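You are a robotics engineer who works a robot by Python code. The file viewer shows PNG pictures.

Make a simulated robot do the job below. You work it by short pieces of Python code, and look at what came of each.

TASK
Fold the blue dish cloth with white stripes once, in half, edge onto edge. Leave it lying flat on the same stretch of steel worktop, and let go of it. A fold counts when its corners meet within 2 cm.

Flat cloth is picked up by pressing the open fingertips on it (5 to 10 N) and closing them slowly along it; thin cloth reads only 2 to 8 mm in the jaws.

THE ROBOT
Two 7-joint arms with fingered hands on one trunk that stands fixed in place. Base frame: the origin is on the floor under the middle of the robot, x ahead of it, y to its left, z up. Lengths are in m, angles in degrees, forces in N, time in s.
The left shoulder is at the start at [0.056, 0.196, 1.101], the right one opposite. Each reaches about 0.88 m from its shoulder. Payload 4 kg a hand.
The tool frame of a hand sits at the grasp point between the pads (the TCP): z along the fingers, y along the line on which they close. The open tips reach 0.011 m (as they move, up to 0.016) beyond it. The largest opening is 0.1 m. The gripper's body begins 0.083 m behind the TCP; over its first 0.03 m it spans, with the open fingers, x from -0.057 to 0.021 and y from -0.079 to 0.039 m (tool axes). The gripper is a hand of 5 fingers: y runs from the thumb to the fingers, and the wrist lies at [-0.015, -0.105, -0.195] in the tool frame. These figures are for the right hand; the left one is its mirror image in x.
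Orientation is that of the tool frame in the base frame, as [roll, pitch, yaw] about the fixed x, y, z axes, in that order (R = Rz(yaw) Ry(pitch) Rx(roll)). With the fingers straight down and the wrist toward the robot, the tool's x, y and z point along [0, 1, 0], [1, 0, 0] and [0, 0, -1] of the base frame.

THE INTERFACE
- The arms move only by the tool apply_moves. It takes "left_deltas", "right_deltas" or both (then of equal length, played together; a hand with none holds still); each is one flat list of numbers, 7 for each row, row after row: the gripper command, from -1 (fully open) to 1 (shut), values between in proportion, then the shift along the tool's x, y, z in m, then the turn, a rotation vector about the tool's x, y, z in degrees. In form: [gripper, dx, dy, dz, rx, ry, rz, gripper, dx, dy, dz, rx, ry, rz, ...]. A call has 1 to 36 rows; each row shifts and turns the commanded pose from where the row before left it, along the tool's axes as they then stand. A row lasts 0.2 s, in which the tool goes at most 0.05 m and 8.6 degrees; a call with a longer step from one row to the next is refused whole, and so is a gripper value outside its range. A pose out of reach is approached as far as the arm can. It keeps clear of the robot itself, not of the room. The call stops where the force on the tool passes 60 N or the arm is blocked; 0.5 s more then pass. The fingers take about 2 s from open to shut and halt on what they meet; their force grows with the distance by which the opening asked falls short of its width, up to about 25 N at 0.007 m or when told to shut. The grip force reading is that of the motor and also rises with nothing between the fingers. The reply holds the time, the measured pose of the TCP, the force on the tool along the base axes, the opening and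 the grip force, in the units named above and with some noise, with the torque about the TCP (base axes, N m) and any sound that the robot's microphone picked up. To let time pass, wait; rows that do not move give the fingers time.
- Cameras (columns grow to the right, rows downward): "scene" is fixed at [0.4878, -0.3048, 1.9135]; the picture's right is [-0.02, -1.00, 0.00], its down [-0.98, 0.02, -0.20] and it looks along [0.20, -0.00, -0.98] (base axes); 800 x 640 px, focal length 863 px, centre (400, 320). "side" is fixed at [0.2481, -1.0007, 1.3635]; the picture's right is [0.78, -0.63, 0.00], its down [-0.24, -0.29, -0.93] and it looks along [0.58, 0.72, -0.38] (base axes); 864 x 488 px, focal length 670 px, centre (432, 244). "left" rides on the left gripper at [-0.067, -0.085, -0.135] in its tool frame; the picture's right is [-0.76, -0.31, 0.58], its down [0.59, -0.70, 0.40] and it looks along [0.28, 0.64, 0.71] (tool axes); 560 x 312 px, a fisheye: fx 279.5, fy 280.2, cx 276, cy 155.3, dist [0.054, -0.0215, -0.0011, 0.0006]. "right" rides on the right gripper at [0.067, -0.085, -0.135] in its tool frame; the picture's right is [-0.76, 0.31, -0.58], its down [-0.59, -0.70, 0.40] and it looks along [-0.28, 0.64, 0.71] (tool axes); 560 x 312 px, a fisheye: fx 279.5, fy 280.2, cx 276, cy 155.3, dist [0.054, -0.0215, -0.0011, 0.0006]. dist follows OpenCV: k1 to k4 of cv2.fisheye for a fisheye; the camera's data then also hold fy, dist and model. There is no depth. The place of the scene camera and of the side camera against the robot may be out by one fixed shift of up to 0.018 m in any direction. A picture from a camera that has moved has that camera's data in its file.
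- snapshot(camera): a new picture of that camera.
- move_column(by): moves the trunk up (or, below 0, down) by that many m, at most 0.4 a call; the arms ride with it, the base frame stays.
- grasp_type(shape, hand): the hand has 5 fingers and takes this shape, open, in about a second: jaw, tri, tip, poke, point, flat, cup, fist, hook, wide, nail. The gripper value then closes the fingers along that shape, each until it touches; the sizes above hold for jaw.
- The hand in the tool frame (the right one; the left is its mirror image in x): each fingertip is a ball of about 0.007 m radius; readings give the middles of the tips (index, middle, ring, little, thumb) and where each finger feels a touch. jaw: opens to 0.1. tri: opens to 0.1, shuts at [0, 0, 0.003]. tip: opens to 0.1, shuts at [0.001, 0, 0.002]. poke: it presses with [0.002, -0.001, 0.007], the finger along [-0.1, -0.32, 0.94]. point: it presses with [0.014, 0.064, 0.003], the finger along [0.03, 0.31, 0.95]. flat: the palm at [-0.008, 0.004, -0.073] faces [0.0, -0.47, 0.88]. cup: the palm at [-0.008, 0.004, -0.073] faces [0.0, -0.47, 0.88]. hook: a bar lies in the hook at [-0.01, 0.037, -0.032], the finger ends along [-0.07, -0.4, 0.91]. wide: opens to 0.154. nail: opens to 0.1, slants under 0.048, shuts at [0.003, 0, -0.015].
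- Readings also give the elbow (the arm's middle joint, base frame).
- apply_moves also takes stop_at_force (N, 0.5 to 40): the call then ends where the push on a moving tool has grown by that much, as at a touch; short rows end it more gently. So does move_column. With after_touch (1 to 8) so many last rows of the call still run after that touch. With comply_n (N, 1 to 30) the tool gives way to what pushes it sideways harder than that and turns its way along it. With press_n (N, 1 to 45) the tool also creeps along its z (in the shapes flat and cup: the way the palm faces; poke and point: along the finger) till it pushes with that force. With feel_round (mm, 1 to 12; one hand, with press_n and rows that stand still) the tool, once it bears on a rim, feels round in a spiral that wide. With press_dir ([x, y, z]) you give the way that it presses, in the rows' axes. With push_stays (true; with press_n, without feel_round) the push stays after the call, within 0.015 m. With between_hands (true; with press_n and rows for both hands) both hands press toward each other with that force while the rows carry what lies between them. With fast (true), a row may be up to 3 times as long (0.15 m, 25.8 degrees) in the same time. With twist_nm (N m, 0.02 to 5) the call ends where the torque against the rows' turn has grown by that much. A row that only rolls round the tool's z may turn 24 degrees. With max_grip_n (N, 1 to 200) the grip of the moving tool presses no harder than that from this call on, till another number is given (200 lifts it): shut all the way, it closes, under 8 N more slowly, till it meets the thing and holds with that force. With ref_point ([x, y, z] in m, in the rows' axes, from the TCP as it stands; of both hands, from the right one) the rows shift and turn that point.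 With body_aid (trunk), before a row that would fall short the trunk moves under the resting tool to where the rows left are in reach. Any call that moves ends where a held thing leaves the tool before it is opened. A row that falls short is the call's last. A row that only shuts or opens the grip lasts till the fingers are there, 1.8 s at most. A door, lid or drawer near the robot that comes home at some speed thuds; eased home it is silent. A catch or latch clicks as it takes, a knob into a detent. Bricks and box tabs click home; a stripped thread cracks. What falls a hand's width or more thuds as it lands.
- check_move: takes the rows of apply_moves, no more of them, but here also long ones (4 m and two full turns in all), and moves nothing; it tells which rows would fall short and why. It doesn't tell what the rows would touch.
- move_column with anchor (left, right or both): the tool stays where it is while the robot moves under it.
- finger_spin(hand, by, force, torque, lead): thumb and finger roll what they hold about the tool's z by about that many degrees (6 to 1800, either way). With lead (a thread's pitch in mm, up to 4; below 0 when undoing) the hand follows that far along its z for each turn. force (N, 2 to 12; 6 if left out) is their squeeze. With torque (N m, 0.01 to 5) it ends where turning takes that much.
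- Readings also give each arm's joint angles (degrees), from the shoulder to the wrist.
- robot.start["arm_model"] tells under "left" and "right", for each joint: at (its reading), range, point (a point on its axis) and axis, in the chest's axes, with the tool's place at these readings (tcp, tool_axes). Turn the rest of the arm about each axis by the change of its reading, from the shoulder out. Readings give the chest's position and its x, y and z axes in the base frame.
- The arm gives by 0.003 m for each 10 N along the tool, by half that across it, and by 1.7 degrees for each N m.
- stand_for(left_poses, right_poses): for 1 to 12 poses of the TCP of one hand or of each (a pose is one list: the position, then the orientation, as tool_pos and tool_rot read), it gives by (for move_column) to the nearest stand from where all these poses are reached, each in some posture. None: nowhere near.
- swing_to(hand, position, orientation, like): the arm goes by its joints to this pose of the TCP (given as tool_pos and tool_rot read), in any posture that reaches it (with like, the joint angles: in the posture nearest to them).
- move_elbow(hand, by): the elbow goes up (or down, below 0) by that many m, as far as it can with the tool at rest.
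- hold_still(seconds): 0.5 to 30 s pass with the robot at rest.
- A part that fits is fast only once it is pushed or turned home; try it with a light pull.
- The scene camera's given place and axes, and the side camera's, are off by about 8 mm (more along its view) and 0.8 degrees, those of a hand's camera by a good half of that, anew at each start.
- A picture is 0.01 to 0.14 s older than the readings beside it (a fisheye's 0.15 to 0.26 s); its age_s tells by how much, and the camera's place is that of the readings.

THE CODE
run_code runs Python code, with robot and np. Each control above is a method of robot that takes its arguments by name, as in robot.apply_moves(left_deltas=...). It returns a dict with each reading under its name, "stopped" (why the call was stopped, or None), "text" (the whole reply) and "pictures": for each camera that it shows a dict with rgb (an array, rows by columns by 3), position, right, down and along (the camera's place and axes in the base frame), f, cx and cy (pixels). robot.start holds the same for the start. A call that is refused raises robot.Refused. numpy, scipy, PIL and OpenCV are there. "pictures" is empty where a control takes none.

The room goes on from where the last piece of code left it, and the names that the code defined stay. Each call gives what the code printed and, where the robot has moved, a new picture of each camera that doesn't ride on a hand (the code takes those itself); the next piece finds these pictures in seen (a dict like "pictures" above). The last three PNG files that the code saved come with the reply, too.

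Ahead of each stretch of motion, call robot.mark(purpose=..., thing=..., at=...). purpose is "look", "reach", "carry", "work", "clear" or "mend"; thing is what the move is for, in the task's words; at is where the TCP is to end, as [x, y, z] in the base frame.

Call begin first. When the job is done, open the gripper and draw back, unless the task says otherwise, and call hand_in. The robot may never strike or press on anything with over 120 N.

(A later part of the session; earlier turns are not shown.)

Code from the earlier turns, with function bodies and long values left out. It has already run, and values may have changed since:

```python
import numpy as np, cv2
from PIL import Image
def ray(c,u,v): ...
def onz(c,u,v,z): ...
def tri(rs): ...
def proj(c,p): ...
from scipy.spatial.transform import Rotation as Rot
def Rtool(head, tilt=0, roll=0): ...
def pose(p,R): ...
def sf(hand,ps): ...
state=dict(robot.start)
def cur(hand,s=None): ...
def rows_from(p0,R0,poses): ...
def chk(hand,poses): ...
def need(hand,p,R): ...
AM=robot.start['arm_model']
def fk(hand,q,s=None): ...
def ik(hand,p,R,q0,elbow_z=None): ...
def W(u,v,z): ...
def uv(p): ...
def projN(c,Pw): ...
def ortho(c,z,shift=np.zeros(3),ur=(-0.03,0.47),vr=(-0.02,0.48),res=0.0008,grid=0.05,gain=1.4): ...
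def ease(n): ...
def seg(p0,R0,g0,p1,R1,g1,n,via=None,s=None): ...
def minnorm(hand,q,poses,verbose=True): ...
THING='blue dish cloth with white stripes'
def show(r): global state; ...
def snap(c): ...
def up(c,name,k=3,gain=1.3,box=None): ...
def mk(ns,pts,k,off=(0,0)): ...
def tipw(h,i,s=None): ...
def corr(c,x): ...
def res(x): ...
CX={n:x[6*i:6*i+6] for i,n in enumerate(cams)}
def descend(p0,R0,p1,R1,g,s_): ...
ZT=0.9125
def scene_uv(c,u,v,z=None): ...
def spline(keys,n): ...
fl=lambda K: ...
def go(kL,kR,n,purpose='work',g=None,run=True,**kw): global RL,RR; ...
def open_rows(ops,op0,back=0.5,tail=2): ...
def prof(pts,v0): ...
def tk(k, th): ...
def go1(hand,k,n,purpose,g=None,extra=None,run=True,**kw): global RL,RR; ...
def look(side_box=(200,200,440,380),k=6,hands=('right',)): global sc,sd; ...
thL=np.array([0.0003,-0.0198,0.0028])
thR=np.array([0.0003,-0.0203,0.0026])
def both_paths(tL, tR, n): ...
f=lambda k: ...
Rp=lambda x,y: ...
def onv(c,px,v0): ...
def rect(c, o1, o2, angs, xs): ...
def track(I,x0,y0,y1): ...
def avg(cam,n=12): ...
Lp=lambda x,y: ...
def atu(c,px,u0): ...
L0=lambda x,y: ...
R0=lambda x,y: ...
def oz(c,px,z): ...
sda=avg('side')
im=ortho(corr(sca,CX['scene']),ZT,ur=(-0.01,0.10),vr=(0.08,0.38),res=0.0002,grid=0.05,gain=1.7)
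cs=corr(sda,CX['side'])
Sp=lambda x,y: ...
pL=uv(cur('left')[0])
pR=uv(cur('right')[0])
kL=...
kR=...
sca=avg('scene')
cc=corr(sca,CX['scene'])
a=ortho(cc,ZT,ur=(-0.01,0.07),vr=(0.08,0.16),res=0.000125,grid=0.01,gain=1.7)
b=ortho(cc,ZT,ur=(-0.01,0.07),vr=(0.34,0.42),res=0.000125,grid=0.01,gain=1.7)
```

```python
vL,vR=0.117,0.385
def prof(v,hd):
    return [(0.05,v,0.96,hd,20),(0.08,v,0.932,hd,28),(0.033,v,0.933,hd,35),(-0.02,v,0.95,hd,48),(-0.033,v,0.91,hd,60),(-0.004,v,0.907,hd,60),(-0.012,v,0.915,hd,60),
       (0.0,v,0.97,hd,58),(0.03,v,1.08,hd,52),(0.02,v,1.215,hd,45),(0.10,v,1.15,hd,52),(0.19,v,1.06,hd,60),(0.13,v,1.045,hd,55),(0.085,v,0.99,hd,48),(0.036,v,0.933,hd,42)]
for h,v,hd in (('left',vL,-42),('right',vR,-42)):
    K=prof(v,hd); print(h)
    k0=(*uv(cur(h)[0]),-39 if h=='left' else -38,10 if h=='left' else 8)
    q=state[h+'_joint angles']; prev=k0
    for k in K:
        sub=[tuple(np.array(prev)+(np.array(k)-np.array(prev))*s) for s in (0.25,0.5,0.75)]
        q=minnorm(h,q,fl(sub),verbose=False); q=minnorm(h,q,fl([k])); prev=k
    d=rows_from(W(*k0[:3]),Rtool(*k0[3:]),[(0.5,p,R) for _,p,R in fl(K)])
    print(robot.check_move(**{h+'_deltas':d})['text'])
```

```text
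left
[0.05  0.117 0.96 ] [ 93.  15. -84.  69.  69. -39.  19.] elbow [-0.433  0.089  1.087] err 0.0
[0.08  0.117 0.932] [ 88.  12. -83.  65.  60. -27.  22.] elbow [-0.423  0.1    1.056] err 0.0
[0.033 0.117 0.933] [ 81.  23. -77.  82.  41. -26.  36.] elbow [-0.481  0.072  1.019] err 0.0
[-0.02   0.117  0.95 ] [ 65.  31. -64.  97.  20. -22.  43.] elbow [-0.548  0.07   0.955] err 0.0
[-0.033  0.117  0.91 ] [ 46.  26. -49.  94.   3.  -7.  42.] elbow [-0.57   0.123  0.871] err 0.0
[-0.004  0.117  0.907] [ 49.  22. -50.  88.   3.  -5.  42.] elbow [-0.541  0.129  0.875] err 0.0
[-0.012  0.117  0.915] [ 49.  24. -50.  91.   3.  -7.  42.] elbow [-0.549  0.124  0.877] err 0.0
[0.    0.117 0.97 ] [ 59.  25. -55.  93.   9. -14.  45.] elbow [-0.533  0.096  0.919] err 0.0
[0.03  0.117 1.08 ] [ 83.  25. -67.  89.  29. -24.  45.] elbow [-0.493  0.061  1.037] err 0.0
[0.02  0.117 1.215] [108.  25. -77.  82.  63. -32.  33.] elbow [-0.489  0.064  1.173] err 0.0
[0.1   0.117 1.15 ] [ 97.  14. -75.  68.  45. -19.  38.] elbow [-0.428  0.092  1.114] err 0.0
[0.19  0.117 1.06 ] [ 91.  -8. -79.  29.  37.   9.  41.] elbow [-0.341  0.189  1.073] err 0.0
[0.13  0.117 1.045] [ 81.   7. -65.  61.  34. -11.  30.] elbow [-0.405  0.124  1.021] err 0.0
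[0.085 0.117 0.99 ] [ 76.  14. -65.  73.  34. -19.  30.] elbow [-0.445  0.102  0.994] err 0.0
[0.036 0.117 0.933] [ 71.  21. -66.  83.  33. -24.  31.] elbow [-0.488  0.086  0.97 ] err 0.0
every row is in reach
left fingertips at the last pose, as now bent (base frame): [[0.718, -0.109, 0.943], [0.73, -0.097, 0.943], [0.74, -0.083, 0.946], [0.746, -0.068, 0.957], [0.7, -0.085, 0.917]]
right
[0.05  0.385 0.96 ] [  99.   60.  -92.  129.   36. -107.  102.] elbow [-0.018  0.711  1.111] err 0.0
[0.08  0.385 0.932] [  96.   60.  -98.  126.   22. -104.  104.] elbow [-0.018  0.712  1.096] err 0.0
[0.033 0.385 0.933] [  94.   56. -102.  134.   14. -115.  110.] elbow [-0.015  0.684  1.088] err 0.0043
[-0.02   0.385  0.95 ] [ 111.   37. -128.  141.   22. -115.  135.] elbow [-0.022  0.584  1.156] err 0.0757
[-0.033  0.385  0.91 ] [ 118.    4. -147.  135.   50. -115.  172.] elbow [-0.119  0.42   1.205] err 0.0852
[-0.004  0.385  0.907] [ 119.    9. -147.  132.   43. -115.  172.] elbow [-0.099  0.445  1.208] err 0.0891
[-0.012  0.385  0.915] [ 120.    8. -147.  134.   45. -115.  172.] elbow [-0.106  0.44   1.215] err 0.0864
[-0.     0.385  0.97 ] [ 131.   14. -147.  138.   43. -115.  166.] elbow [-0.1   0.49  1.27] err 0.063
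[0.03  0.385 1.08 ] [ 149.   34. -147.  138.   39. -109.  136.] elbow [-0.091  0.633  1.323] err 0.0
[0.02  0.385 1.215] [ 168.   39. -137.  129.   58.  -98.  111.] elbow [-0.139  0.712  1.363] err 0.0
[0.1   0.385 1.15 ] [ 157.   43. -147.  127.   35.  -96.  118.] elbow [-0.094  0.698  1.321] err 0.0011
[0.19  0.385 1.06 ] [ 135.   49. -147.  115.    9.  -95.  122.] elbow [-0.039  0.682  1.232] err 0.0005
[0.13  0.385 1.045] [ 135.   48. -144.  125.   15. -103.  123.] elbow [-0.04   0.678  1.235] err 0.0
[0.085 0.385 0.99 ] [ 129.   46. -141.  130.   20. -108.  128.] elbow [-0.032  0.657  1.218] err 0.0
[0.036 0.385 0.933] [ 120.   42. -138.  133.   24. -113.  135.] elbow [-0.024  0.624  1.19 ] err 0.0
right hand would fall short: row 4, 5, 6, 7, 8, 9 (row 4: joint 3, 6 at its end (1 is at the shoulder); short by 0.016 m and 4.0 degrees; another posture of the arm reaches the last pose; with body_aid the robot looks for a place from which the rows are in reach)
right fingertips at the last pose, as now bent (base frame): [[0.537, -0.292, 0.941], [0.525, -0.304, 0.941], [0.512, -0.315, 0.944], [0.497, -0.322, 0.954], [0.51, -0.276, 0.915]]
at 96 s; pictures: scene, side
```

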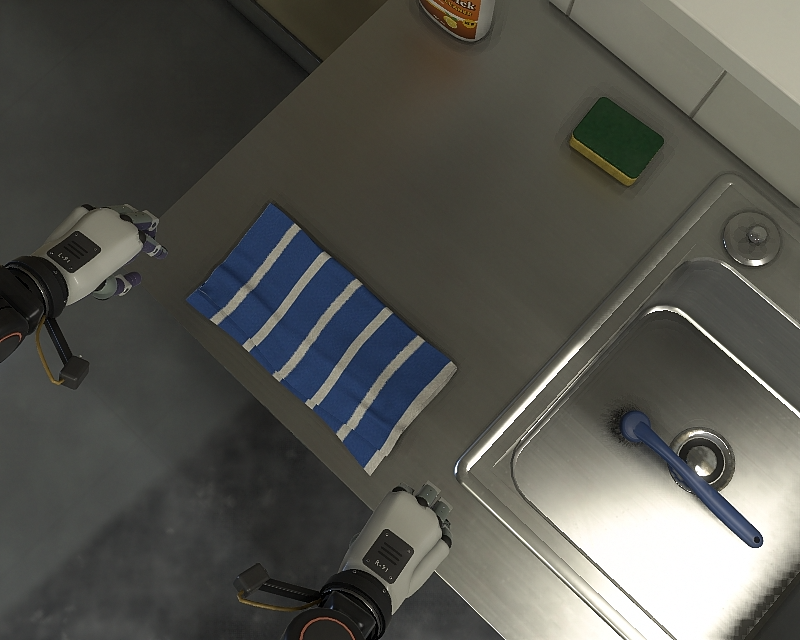

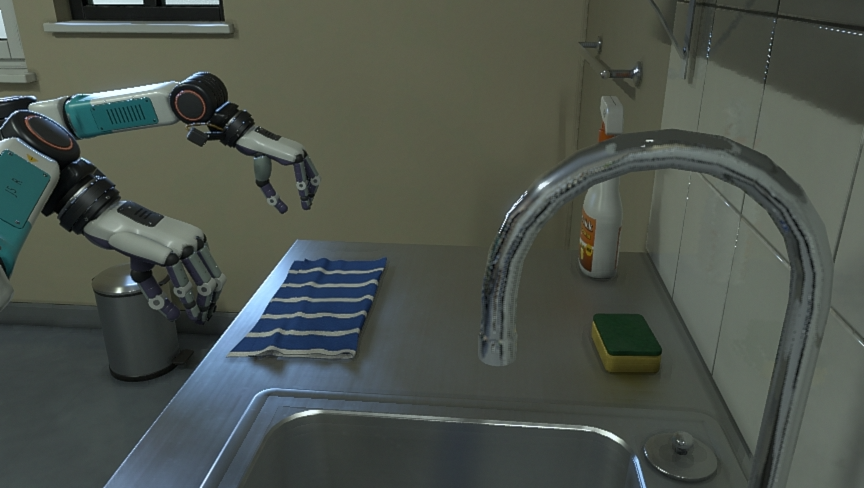

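```python
from scipy.optimize import least_squares
rg=np.array(AM['right']['range'])
def iks(hand,p,R,n=25,seed=0):
    rng=np.random.default_rng(seed); out=[]
    for _ in range(n):
        q0=rg[:,0]+(rg[:,1]-rg[:,0])*rng.uniform(0.1,0.9,7)
        def f(q):
            p1,R1,_=fk(hand,q); return np.r_[p-p1,Rot.from_matrix(R@R1.T).as_rotvec()*0.2]
        s=least_squares(f,q0,bounds=(rg[:,0]+1,rg[:,1]-1),max_nfev=60)
        if np.linalg.norm(s.fun)<1e-3: out.append(s.x)
    return out
for hd in (-42,-30,-20,-10):
  for tl in (45,60):
    qs=iks('right',W(-0.012,0.385,0.914),Rtool(hd,tl),n=14)
    qs=[q for q in qs]
    print(hd,tl,len(qs))
    for q in sorted(qs,key=lambda q:fk('right',q)[2][3][2])[::max(1,len(qs)//4)]:
        print('    ',q.round(0),'elbow',uv(fk('right',q)[2][3]).round(3))
```

```text
-42 45 5
     [   4.  -21.   -6.  137.  118.   56. -156.] elbow [-0.435  0.548  0.784]
     [  4. -21.  -6. 137. -62. -56.  24.] elbow [-0.436  0.547  0.785]
     [  21.   27.  -35.  137.  130.  103. -126.] elbow [-0.185  0.675  0.807]
     [  29.   35.  -43.  137.  -45. -110.   62.] elbow [-0.138  0.684  0.84 ]
     [  32.   38.  -48.  137.  138.  114. -115.] elbow [-0.121  0.685  0.856]
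-42 60 7
     [  2.   4. -19. 132. -77. -64.  53.] elbow [-0.347  0.66   0.76 ]
     [ -0.  -3. -15. 132. -78. -57.  52.] elbow [-0.383  0.64   0.761]
     [  -4.  -21.   -6.  132.   97.   37. -133.] elbow [-0.467  0.578  0.785]
     [ -4. -22.  -5. 132. -83. -36.  47.] elbow [-0.469  0.576  0.786]
     [  30.   40.  -55.  132.  -60. -108.   71.] elbow [-0.126  0.703  0.854]
     [  35.   42.  -60.  132.  -57. -112.   73.] elbow [-0.11  0.7   0.87]
     [  37.   43.  -64.  132.  124.  114. -106.] elbow [-0.101  0.697  0.879]
-30 45 4
     [  3.  -2.  -8. 142. -43. -65.  25.] elbow [-0.361  0.633  0.76 ]
     [  5.   6. -12. 142. -43. -71.  32.] elbow [-0.323  0.66   0.761]
     [   2.  -17.   -1.  142.  141.   54. -169.] elbow [-0.427  0.575  0.775]
     [  38.   52.  -56.  142.  -29. -106.   77.] elbow [-0.083  0.738  0.915]
-30 60 6
     [  -6.   -4.   -7.  137.  119.   41. -137.] elbow [-0.407  0.662  0.764]
     [ -3.   9. -14. 137. -63. -53.  51.] elbow [-0.348  0.703  0.764]
     [ -6.  -5.  -7. 137. -61. -40.  41.] elbow [-0.414  0.656  0.764]
     [ 11.  38. -36. 137. -59. -84.  69.] elbow [-0.184  0.757  0.827]
     [ 19.  45. -45. 137. -57. -91.  74.] elbow [-0.145  0.757  0.855]
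     [  57.   56.  -89.  137.  -44. -113.   92.] elbow [-0.049  0.719  0.965]
-20 45 0
-20 60 5
     [  -7.   12.   -7.  140.  131.   43. -133.] elbow [-0.347  0.734  0.771]
     [ -7. -19.   8. 140. -13. -24.  -5.] elbow [-0.468  0.607  0.781]
     [  9.  49. -36. 140. -53. -77.  78.] elbow [-0.158  0.801  0.868]
     [ 40.  62. -72. 140. 132.  95. -88.] elbow [-0.074  0.778  0.955]
     [ 45.  63. -77. 140. -47. -96.  94.] elbow [-0.068  0.773  0.965]
-10 45 0
-10 60 7
     [ -10.    7.    4.  141.  160.   30. -156.] elbow [-0.374  0.731  0.77 ]
     [ -9.  30.  -7. 141. -42. -43.  60.] elbow [-0.277  0.807  0.809]
     [ -9.  33.  -9. 141. -44. -45.  63.] elbow [-0.264  0.814  0.817]
     [ -3.  50. -22. 141. -49. -59.  80.] elbow [-0.182  0.838  0.876]
     [  6.  60. -34. 141. -50. -68.  88.] elbow [-0.138  0.838  0.917]
     [ 32.  70. -64. 141. -49. -79.  99.] elbow [-0.085  0.819  0.979]
     [  68.   71. -103.  141.  133.   89.  -73.] elbow [-0.052  0.79   1.03 ]
at 96 s; pictures: none, as the robot has not moved
```

```python
k0R=(*uv(cur('right')[0]),-38,8)
def test(hand,k0,K,pred=False):
    d=rows_from(W(*k0[:3]),Rtool(*k0[3:]),[(0.5,p,R) for _,p,R in fl(K)])
    t=robot.check_move(**{hand+'_deltas':d})['text'].split('\n')[0]
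    if pred:
        q=state[hand+'_joint angles']; prev=k0
        for k in K:
            sub=[tuple(np.array(prev)+(np.array(k)-np.array(prev))*s) for s in (0.25,0.5,0.75)]
            q=minnorm(hand,q,fl(sub),verbose=False); q=minnorm(hand,q,fl([k])); prev=k
    return t
for dv in (0,-0.03,-0.05):
  for hd in (-30,-22,-15,-8):
    for tl in (40,50,60):
        v=0.385+dv
        K=[(0.07,0.39,0.96,(hd-38)/2,22),(0.09,0.385,0.933,hd,36),(0.04,v,0.933,hd,min(tl,42)),(0.02,v,0.95,hd,tl),(-0.03,v,0.94,hd,tl),(-0.035,v,0.905,hd,tl),(-0.004,v,0.905,hd,tl),(-0.012,v,0.915,hd,tl)]
        print(dv,hd,tl,test('right',k0R,K)[:150])
```

```text
0 -30 40 right hand would fall short: row 5 (row 5: joint 4, 6 at its end (1 is at the shoulder); short by 0.026 m and 0.0 degrees; another posture of the arm 
0 -30 50 right hand would fall short: row 5 (row 5: joint 4, 6 at its end (1 is at the shoulder); short by 0.009 m and 0.0 degrees; another posture of the arm 
0 -30 60 every row is in reach
0 -22 40 right hand would fall short: row 5, 6, 8 (row 5: joint 4 at its end (1 is at the shoulder); short by 0.047 m and 0.0 degrees; the last pose is in reac
0 -22 50 right hand would fall short: row 5 (row 5: joint 4 at its end (1 is at the shoulder); short by 0.041 m and 0.0 degrees; another posture of the arm rea
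0 -22 60 every row is in reach
0 -15 40 right hand would fall short: row 5, 6, 8 (row 5: joint 4 at its end (1 is at the shoulder); short by 0.051 m and 0.0 degrees; the last pose is in reac
0 -15 50 right hand would fall short: row 5, 6, 8 (row 5: joint 4 at its end (1 is at the shoulder); short by 0.046 m and 0.0 degrees; the last pose is in reac
0 -15 60 right hand would fall short: row 5 (row 5: joint 4 at its end (1 is at the shoulder); short by 0.018 m and 0.0 degrees; another posture of the arm rea
0 -8 40 right hand would fall short: row 5, 6, 8 (row 5: joint 4 at its end (1 is at the shoulder); short by 0.049 m and 0.0 degrees; the last pose is in reac
0 -8 50 right hand would fall short: row 5, 6, 8 (row 5: joint 4 at its end (1 is at the shoulder); short by 0.044 m and 0.0 degrees; the last pose is in reac
0 -8 60 right hand would fall short: row 5 (row 5: joint 4 at its end (1 is at the shoulder); short by 0.018 m and 0.0 degrees; another posture of the arm rea
-0.03 -30 40 every row is in reach
-0.03 -30 50 every row is in reach
-0.03 -30 60 every row is in reach
-0.03 -22 40 right hand would fall short: row 5 (row 5: joint 4 at its end (1 is at the shoulder); short by 0.005 m and 0.0 degrees; another posture of the arm rea
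-0.03 -22 50 every row is in reach
-0.03 -22 60 every row is in reach
-0.03 -15 40 right hand would fall short: row 5 (row 5: joint 4 at its end (1 is at the shoulder); short by 0.022 m and 0.0 degrees; another posture of the arm rea
-0.03 -15 50 right hand would fall short: row 5 (row 5: joint 4 at its end (1 is at the shoulder); short by 0.014 m and 0.0 degrees; another posture of the arm rea
-0.03 -15 60 every row is in reach
-0.03 -8 40 right hand would fall short: row 5, 6 (row 5: joint 4 at its end (1 is at the shoulder); short by 0.025 m and 0.0 degrees; another posture of the arm 
-0.03 -8 50 right hand would fall short: row 5 (row 5: joint 4 at its end (1 is at the shoulder); short by 0.018 m and 0.0 degrees; another posture of the arm rea
-0.03 -8 60 every row is in reach
-0.05 -30 40 every row is in reach
-0.05 -30 50 every row is in reach
-0.05 -30 60 every row is in reach
-0.05 -22 40 every row is in reach
-0.05 -22 50 every row is in reach
-0.05 -22 60 every row is in reach
-0.05 -15 40 every row is in reach
-0.05 -15 50 every row is in reach
-0.05 -15 60 every row is in reach
-0.05 -8 40 right hand would fall short: row 5 (row 5: joint 4 at its end (1 is at the shoulder); short by 0.005 m and 0.0 degrees; another posture of the arm rea
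-0.05 -8 50 every row is in reach
-0.05 -8 60 every row is in reach
at 96 s; pictures: scene, side
```

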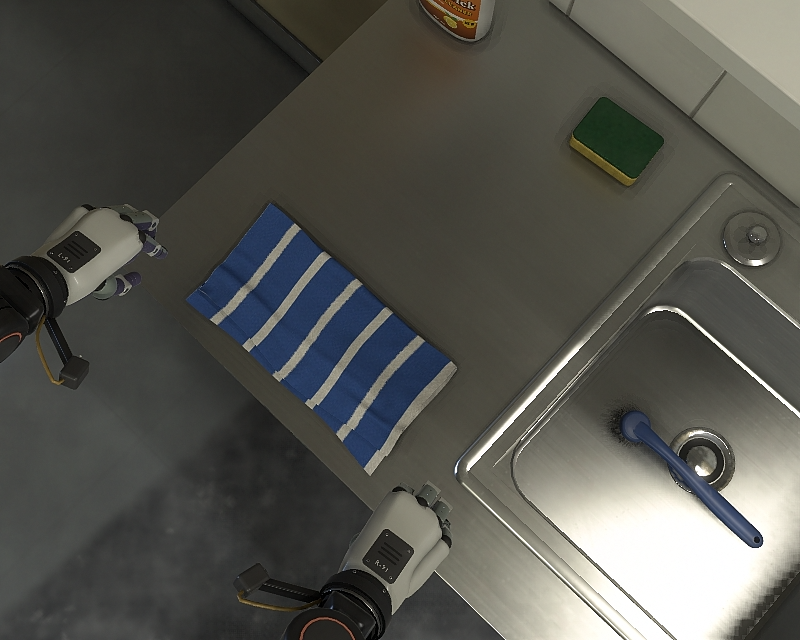

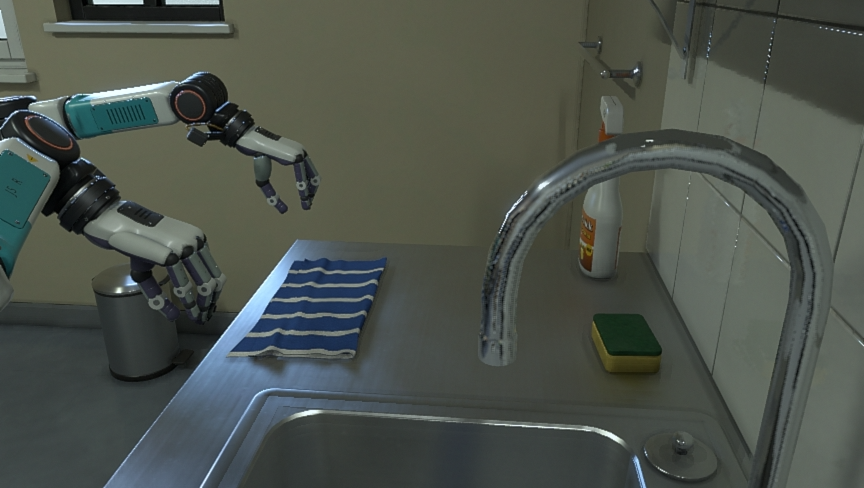

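```python
k0L=(*uv(cur('left')[0]),-39,10); k0R=(*uv(cur('right')[0]),-38,8)
aL=(0.070,0.125,0.9212,-41,30); aR=(0.075,0.372,0.9215,-28,32)
eL=(0.025,0.090,0.9195,-42,36); eR=(0.024,0.337,0.9198,-22,38)
tLk=tk(aL,thL); tRk=tk(aR,thR)
kL=[k0L,(0.06,0.105,0.978,-40,20),(tLk[0]-0.003,tLk[1]-0.002,tLk[2]+0.016,-41,28),tLk]
kR=[k0R,(0.06,0.402,0.982,-33,20),(tRk[0]-0.003,tRk[1]+0.003,tRk[2]+0.016,-29,30),tRk]
print(test('right',k0R,kR[1:]+[tk(eR,thR),(0.02,0.345,0.948,-19,50),(-0.03,0.35,0.94,-18,58),(-0.035,0.35,0.905,-18,60),(-0.004,0.35,0.905,-18,60),(-0.012,0.35,0.915,-18,60),
   (0.01,0.352,0.97,-22,54),(0.045,0.358,1.08,-30,42),(0.03,0.368,1.215,-35,35),(0.10,0.368,1.15,-35,38),(0.19,0.368,1.06,-35,45),(0.13,0.368,1.045,-35,40),(0.085,0.368,0.99,-33,36),(0.036,0.368,0.933,-30,32)],pred=True))
print(test('left',k0L,kL[1:]+[tk(eL,thL),(0.02,0.085,0.948,-42,50),(-0.03,0.082,0.94,-42,58),(-0.035,0.082,0.905,-42,60),(-0.004,0.082,0.905,-42,60),(-0.012,0.082,0.915,-42,60),
   (0.01,0.084,0.97,-42,56),(0.045,0.09,1.08,-42,48),(0.03,0.10,1.215,-42,42),(0.10,0.10,1.15,-42,50),(0.19,0.10,1.06,-42,60),(0.13,0.10,1.045,-42,52),(0.085,0.10,0.99,-42,45),(0.036,0.10,0.933,-42,36)],pred=True))
```

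```text
[0.06  0.402 0.982] [101.  69. -90. 132.  37. -96.  92.] elbow [-0.031  0.761  1.115] err 0.0
[0.087 0.371 0.95 ] [ 95.  66. -95. 128.  18. -89.  95.] elbow [-0.027  0.746  1.096] err 0.0
[0.09  0.368 0.934] [ 93.  66. -97. 128.  13. -88.  97.] elbow [-0.027  0.746  1.089] err 0.0
[0.037 0.332 0.934] [ 91.  60. -99. 133.   3. -94. 100.] elbow [-0.019  0.711  1.078] err 0.0
[0.02  0.345 0.948] [  88.   62. -105.  138.  -16.  -97.  102.] elbow [-0.023  0.725  1.067] err 0.0
[-0.03  0.35  0.94] [  82.   56. -111.  142.  -32. -109.  102.] elbow [-0.022  0.695  1.04 ] err 0.0
[-0.035  0.35   0.905] [  78.   53. -114.  137.  -39. -111.  105.] elbow [-0.025  0.685  1.019] err 0.0
[-0.004  0.35   0.905] [  80.   57. -114.  134.  -37. -105.  108.] elbow [-0.025  0.704  1.03 ] err 0.0
[-0.012  0.35   0.915] [  80.   57. -113.  136.  -37. -106.  106.] elbow [-0.024  0.701  1.032] err 0.0
[0.01  0.352 0.97 ] [  88.   60. -105.  141.  -18. -105.  100.] elbow [-0.021  0.713  1.067] err 0.0
[0.045 0.358 1.08 ] [ 104.   60.  -87.  136.   19. -106.   89.] elbow [-0.019  0.713  1.129] err 0.0
[0.03  0.368 1.215] [ 120.   53.  -76.  123.   42. -115.   78.] elbow [-0.028  0.681  1.202] err 0.0038
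[0.1   0.368 1.15 ] [ 112.   60.  -83.  122.   30. -103.   80.] elbow [-0.023  0.716  1.159] err 0.0
[0.19  0.368 1.06 ] [100.  64. -91. 114.  10. -85.  88.] elbow [-0.024  0.736  1.114] err 0.0
[0.13  0.368 1.045] [100.  64. -90. 123.  16. -95.  89.] elbow [-0.023  0.732  1.115] err 0.0
[0.085 0.368 0.99 ] [ 96.  63. -92. 130.  15. -98.  95.] elbow [-0.022  0.729  1.099] err 0.0
[0.036 0.368 0.933] [  90.   62.  -96.  135.   12. -101.  101.] elbow [-0.021  0.721  1.08 ] err 0.0
every row is in reach
[0.06  0.105 0.978] [ 95.  13. -83.  65.  70. -40.  18.] elbow [-0.423  0.096  1.098] err 0.0
[0.083 0.122 0.95 ] [ 90.  12. -83.  66.  58. -29.  26.] elbow [-0.42   0.101  1.066] err 0.0
[0.086 0.124 0.934] [ 87.  12. -83.  66.  53. -27.  29.] elbow [-0.421  0.102  1.051] err 0.0
[0.039 0.09  0.933] [ 83.  23. -80.  76.  47. -21.  31.] elbow [-0.479  0.07   1.03 ] err 0.0
[0.02  0.085 0.948] [ 68.  26. -65.  83.  27. -13.  36.] elbow [-0.514  0.078  0.962] err 0.0
[-0.03   0.082  0.94 ] [ 55.  30. -53.  92.  19.  -8.  35.] elbow [-0.566  0.092  0.91 ] err 0.0
[-0.035  0.082  0.905] [ 49.  28. -51.  89.  16.  -2.  33.] elbow [-0.572  0.11   0.885] err 0.0
[-0.004  0.082  0.905] [ 53.  24. -52.  83.  16.  -0.  33.] elbow [-0.541  0.114  0.892] err 0.0
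[-0.012  0.082  0.915] [ 53.  26. -52.  85.  16.  -2.  33.] elbow [-0.549  0.109  0.894] err 0.0
[0.01  0.084 0.97 ] [ 64.  26. -58.  86.  22. -11.  36.] elbow [-0.525  0.084  0.943] err 0.0
[0.045 0.09  1.08 ] [ 90.  24. -74.  81.  44. -21.  37.] elbow [-0.482  0.061  1.072] err 0.0
[0.03  0.1   1.215] [110.  23. -80.  75.  74. -32.  23.] elbow [-0.479  0.072  1.186] err 0.0
[0.1  0.1  1.15] [100.  14. -80.  65.  57. -17.  30.] elbow [-0.429  0.092  1.131] err 0.0
[0.19 0.1  1.06] [  95.  -11. -101.   18.   53.   17.   47.] elbow [-0.329  0.206  1.088] err 0.0
[0.13  0.1   1.045] [ 81.   6. -60.  57.  55. -15.   5.] elbow [-0.4    0.128  1.023] err 0.0
[0.085 0.1   0.99 ] [ 74.  12. -57.  70.  47. -24.  11.] elbow [-0.438  0.111  0.985] err 0.0
[0.036 0.1   0.933] [ 70.  19. -59.  79.  46. -32.  13.] elbow [-0.476  0.095  0.965] err 0.0
every row is in reach
at 96 s; pictures: scene, side
```

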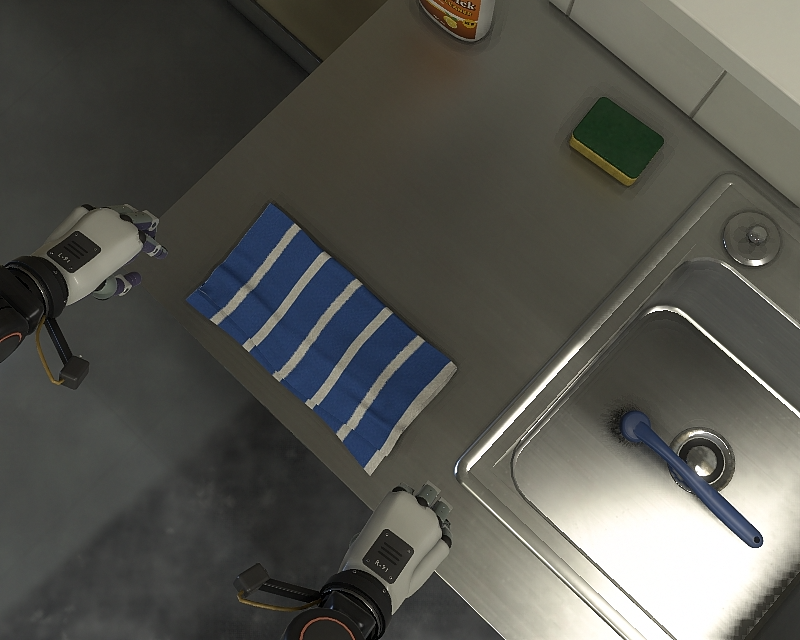

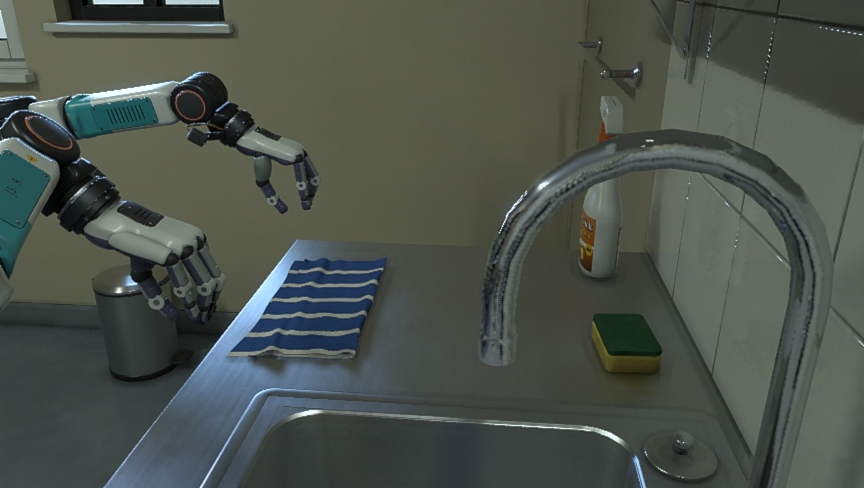

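```python
r=go(kL,kR,9,'mend',g=[0.5]*9)
for h in ['left','right']: print(h,uv(tipw(h,4)).round(4))
kL2,kR2,PL,PR=both_paths([(aL[0],aL[1],0.9197,*aL[3:]),eL],[(aR[0],aR[1],0.920,*aR[3:]),eR],10)
f=lambda k:(0.5,W(*k[:3]),Rtool(*k[3:]))
PL=[f(kL2[0])]*3+PL; PR=[f(kR2[0])]*3+PR
dl=rows_from(W(*tLk[:3]),Rtool(*tLk[3:]),PL); dr=rows_from(W(*tRk[:3]),Rtool(*tRk[3:]),PR)
t=robot.check_move(left_deltas=dl,right_deltas=dr)['text']; print(t.split('\n')[0])
if r and r['stopped'] is None and 'every row is in reach' in t:
    robot.mark(purpose='mend',thing=THING,at=[float(x) for x in PL[-1][1]])
    r=robot.apply_moves(left_deltas=dl,right_deltas=dr,press_n=6); show(r); RL,RR=PL[-1][2],PR[-1][2]
    for h in ['left','right']: print(h,[uv(tipw(h,i)).round(4) for i in range(5)])
    look(side_box=(170,220,410,380),hands=('left','right'))
```

```text
every row is in reach
stopped: None t 98.5
left uv [0.0841 0.1233 0.9342] rot [149.7, 0.0, 49.2] F [0.0, 0.4, 0.3] T [0.04, -0.01, 0.0] gap 0.0232 grip 0.1 
   q [85.9, 12.2, -81.7, 66.3, 52.1, -26.8, 28.3] elbow [-0.424  0.106  1.048] 
   tips [[-0.006, 0.0185, 0.0045], [0.0105, 0.0198, 0.0039], [0.0279, 0.0201, 0.0011], [0.0431, 0.024, -0.0108], [-0.0001, -0.0201, 0.0023]]
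right uv [0.09   0.3697 0.9344] rot [147.9, 0.1, 62.0] F [-0.1, 0.5, 0.8] T [-0.02, 0.0, 0.0] gap 0.0254 grip 0.1 
   q [90.2, 66.0, -95.0, 128.0, 12.0, -88.2, 96.5] elbow [-0.029  0.746  1.088] 
   tips [[0.007, 0.0203, 0.0036], [-0.0104, 0.0203, 0.0045], [-0.0275, 0.0194, -0.0004], [-0.0423, 0.0222, -0.011], [0.0003, -0.0199, 0.0032]]
chest [0.0354, -0.0003, 1.1095]
{"left joints allow a turn about the tool's z of": [0.0, -110.0], "right joints allow a turn about the tool's z of": [70.0, -270.0]}
left [0.0679 0.1245 0.9221]
right [0.0754 0.3738 0.9211]
every row is in reach
stopped: None t 101.6
left uv [0.0472 0.0911 0.9297] rot [143.1, 0.4, 47.9] F [0.4, -2.4, 13.8] T [0.0, 0.08, -0.02] gap 0.0265 grip 0.0 
   q [81.1, 20.8, -78.9, 73.3, 48.2, -19.1, 27.9] elbow [-0.468  0.079  1.027] 
   tips [[-0.006, 0.0185, 0.0045], [0.0105, 0.0198, 0.0039], [0.0279, 0.0201, 0.0011], [0.0431, 0.024, -0.0108], [0.0, -0.0178, 0.0009]]
right uv [0.0431 0.3308 0.9295] rot [141.4, -0.2, 67.7] F [1.4, -4.3, 15.2] T [0.03, 0.13, 0.03] gap 0.0283 grip 0.1 
   q [85.8, 59.8, -96.1, 131.1, 0.7, -92.6, 99.1] elbow [-0.024  0.715  1.068] 
   tips [[0.007, 0.0203, 0.0036], [-0.0104, 0.0203, 0.0045], [-0.0275, 0.0194, -0.0004], [-0.0423, 0.0222, -0.011], [-0.0003, -0.0163, 0.0008]]
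chest [0.033, 0.0002, 1.1101]
{"left joints allow a turn about the tool's z of": [0.0, -140.0], "right joints allow a turn about the tool's z of": [30.0, -290.0]}
left [array([0.0649, 0.0963, 0.9373]), array([0.0649, 0.0798, 0.9384]), array([0.0627, 0.0625, 0.9407]), array([0.058 , 0.0474, 0.9524]), array([0.0335, 0.0918, 0.9183])]
right [array([0.0572, 0.3175, 0.9394]), array([0.0643, 0.3334, 0.9386]), array([0.0673, 0.3506, 0.9418]), array([0.0689, 0.366 , 0.9518]), array([0.0318, 0.3357, 0.9187])]
at 102 s; pictures: scene, side, a_o.png, a_side.png, a_h.png
```

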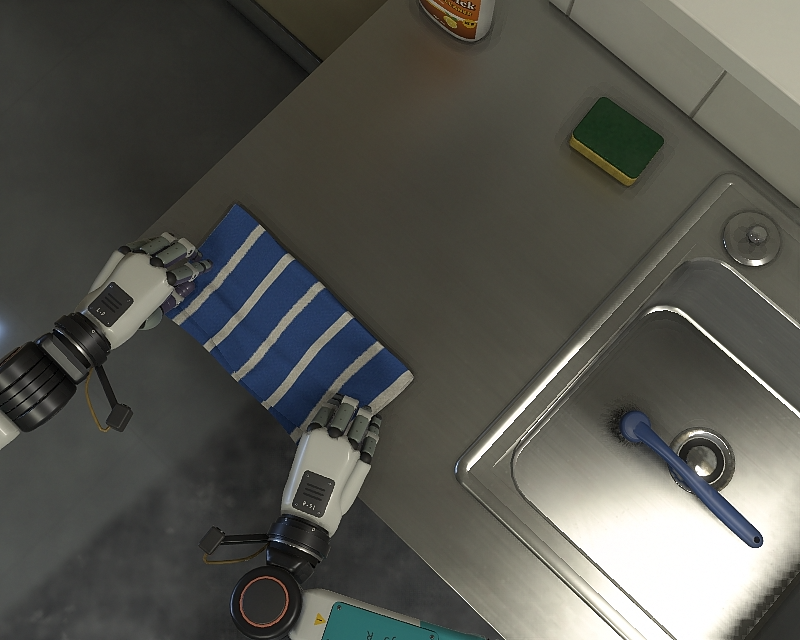

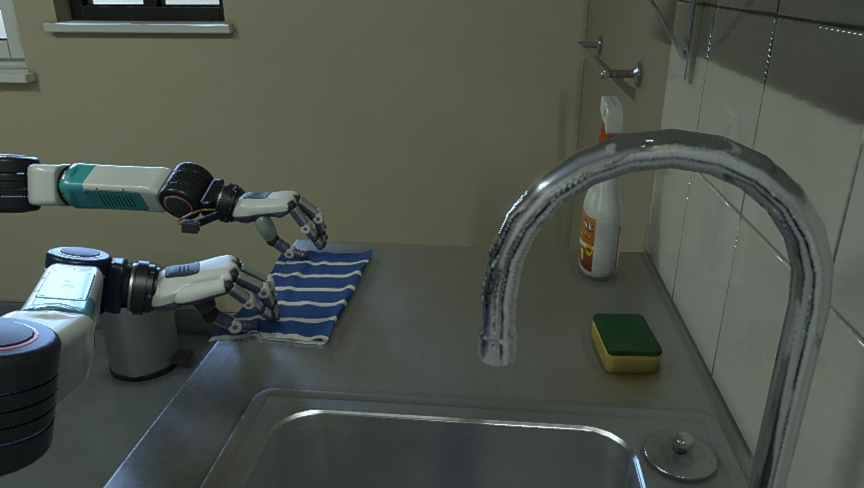

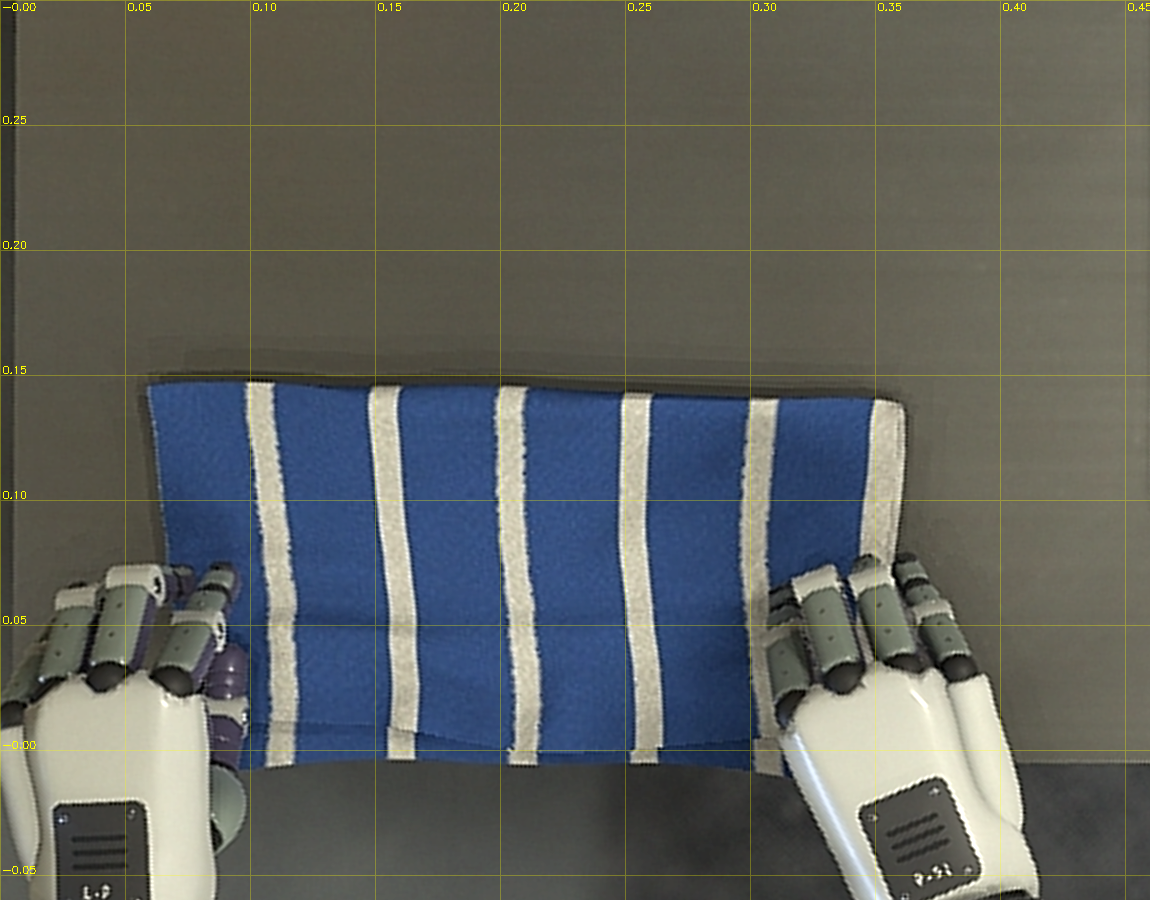

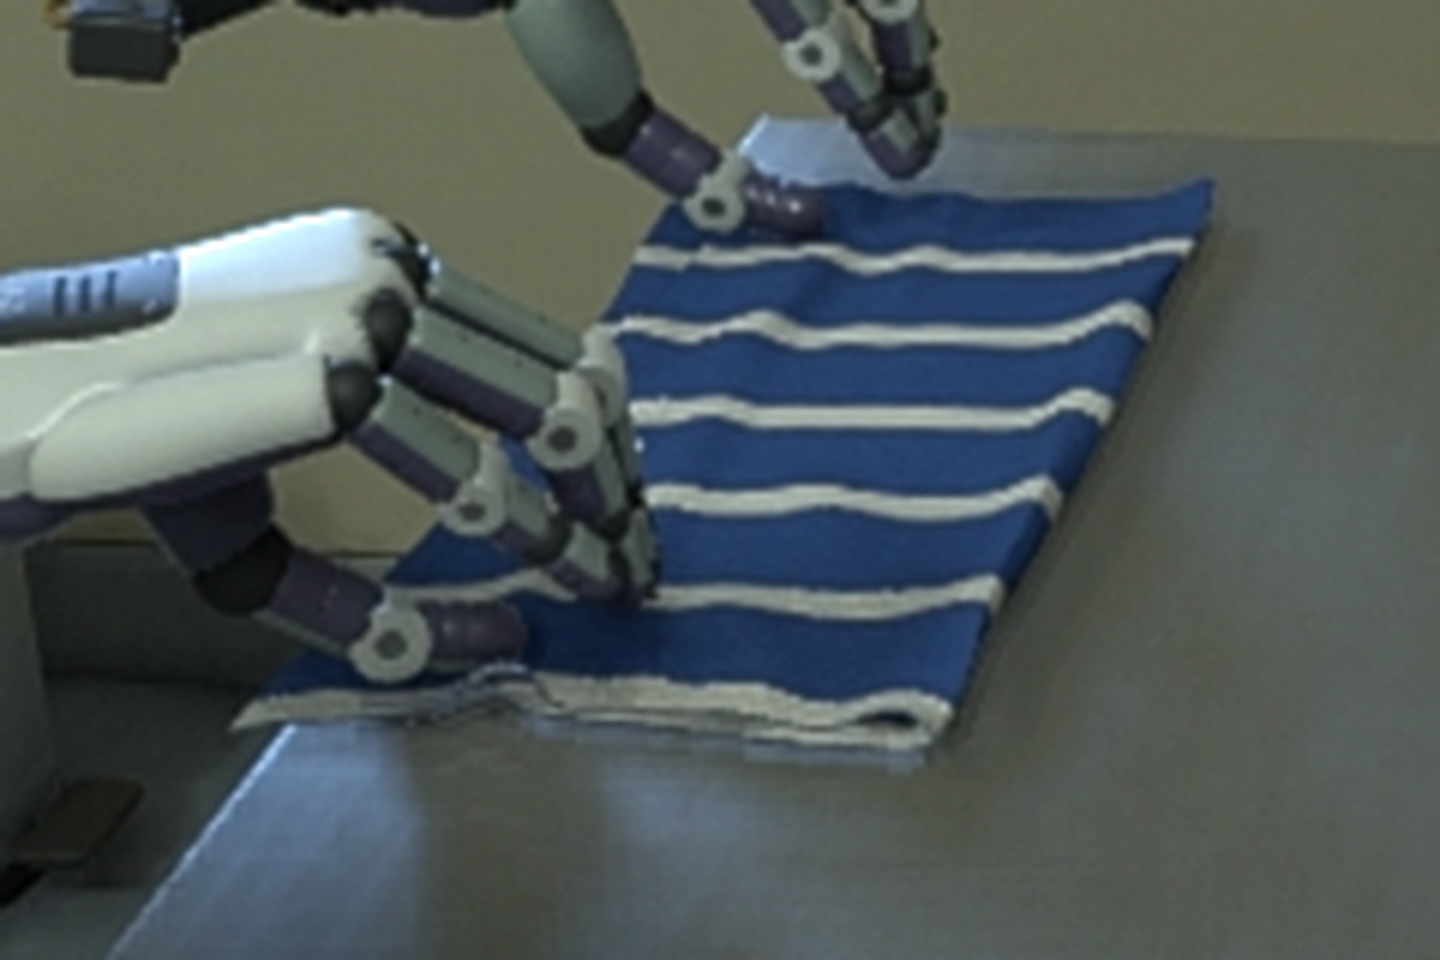

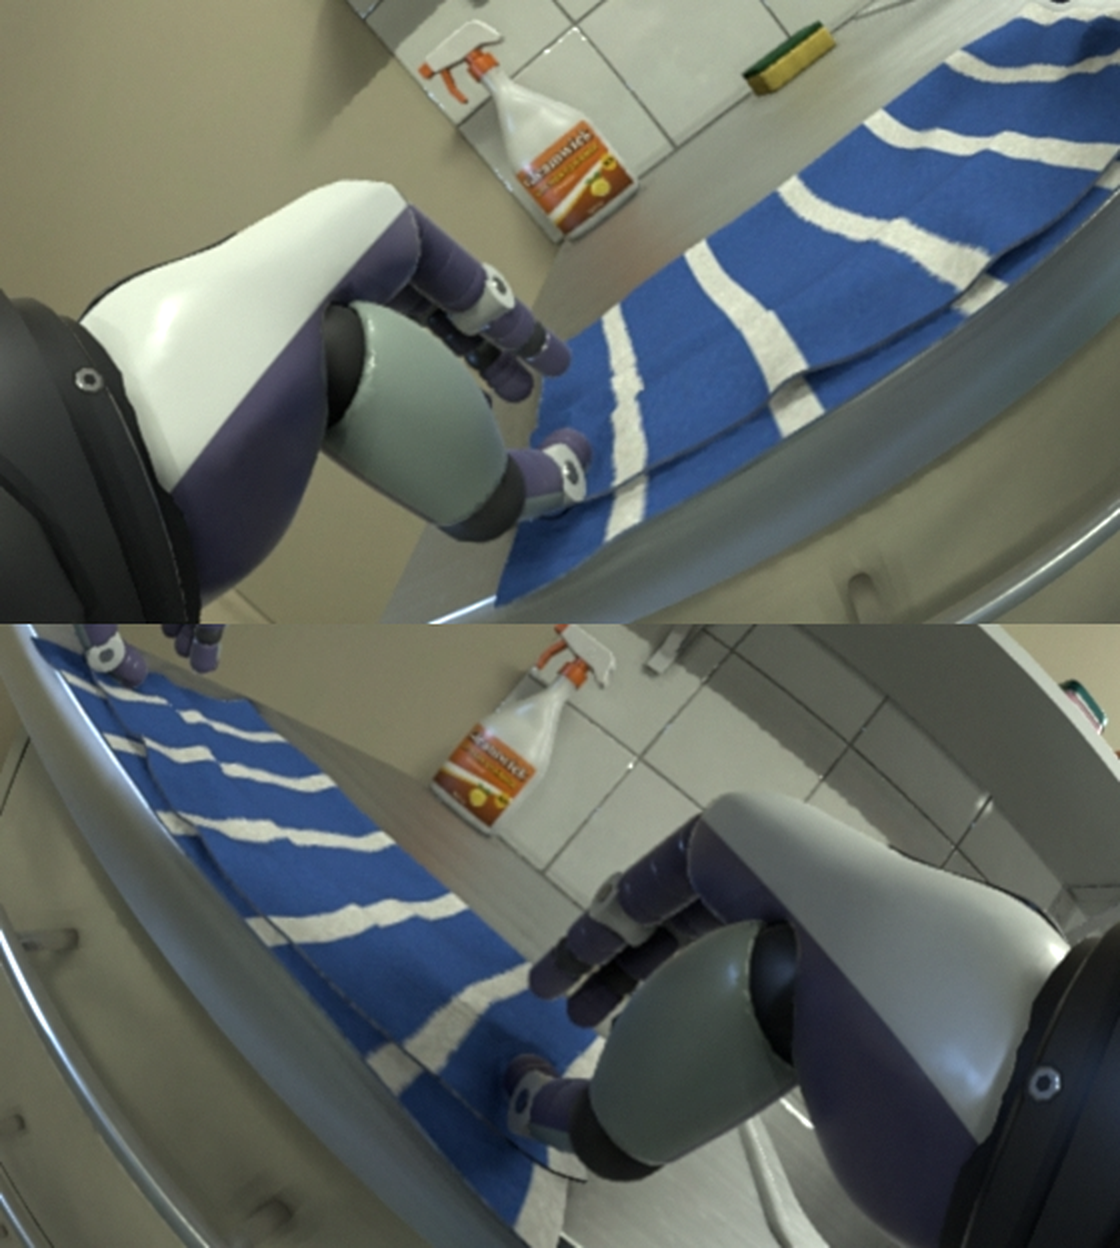

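```python
def rel(hand,duvz,n,g=0.5):
    p,R=cur(hand); d=W(*duvz)-W(0,0,0); s=np.diff(np.r_[0,[(lambda t:0.55*t*t*(3-2*t)+0.45*t)((i+1)/n) for i in range(n)]])
    out=[]
    for x in s: out+=[g,*(R.T@d*x),0,0,0]
    return [float(x) for x in out],p+d
dl,pl=rel('left',(-0.0145,0,0.0015),4); dr,pr=rel('right',(-0.0105,0,0.0015),4)
robot.mark(purpose='mend',thing=THING,at=[float(x) for x in pl])
r=robot.apply_moves(left_deltas=dl,right_deltas=dr); show(r)
for h in ['left','right']: print(h,[uv(tipw(h,i)).round(4) for i in range(5)])
look(side_box=(170,220,410,380),hands=('left','right'))
```

```text
stopped: None t 103.0
left uv [0.0321 0.0905 0.9311] rot [143.1, 0.2, 48.0] F [1.6, -0.8, 12.8] T [0.08, 0.13, 0.03] gap 0.0402 grip 0.1 
   q [79.9, 23.4, -77.4, 77.3, 46.2, -20.7, 29.0] elbow [-0.485  0.071  1.021] 
   tips [[-0.006, 0.0185, 0.0045], [0.0105, 0.0198, 0.0039], [0.0279, 0.0201, 0.0011], [0.0431, 0.024, -0.0108], [0.0, -0.0189, 0.0011]]
right uv [0.0317 0.3314 0.9323] rot [141.5, -0.4, 67.8] F [2.1, -1.5, 13.3] T [0.12, 0.14, -0.02] gap 0.041 grip 0.0 
   q [85.5, 59.2, -95.7, 132.8, 0.7, -94.8, 99.1] elbow [-0.022  0.708  1.064] 
   tips [[0.007, 0.0203, 0.0036], [-0.0104, 0.0203, 0.0045], [-0.0275, 0.0194, -0.0004], [-0.0423, 0.0222, -0.011], [0.0017, -0.0197, 0.0024]]
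chest [0.0334, 0.0004, 1.11]
{"left joints allow a turn about the tool's z of": [0.0, -150.0], "right joints allow a turn about the tool's z of": [30.0, -300.0]}
left [array([0.0498, 0.0956, 0.9386]), array([0.0497, 0.0791, 0.9398]), array([0.0475, 0.0618, 0.9422]), array([0.0428, 0.0468, 0.954 ]), array([0.0176, 0.0912, 0.9189])]
right [array([0.0458, 0.3181, 0.9422]), array([0.0529, 0.3339, 0.9413]), array([0.056 , 0.3512, 0.9445]), array([0.0576, 0.3666, 0.9544]), array([0.0181, 0.335 , 0.9182])]
at 105 s; pictures: scene, side, a_o.png, a_side.png, a_h.png
```

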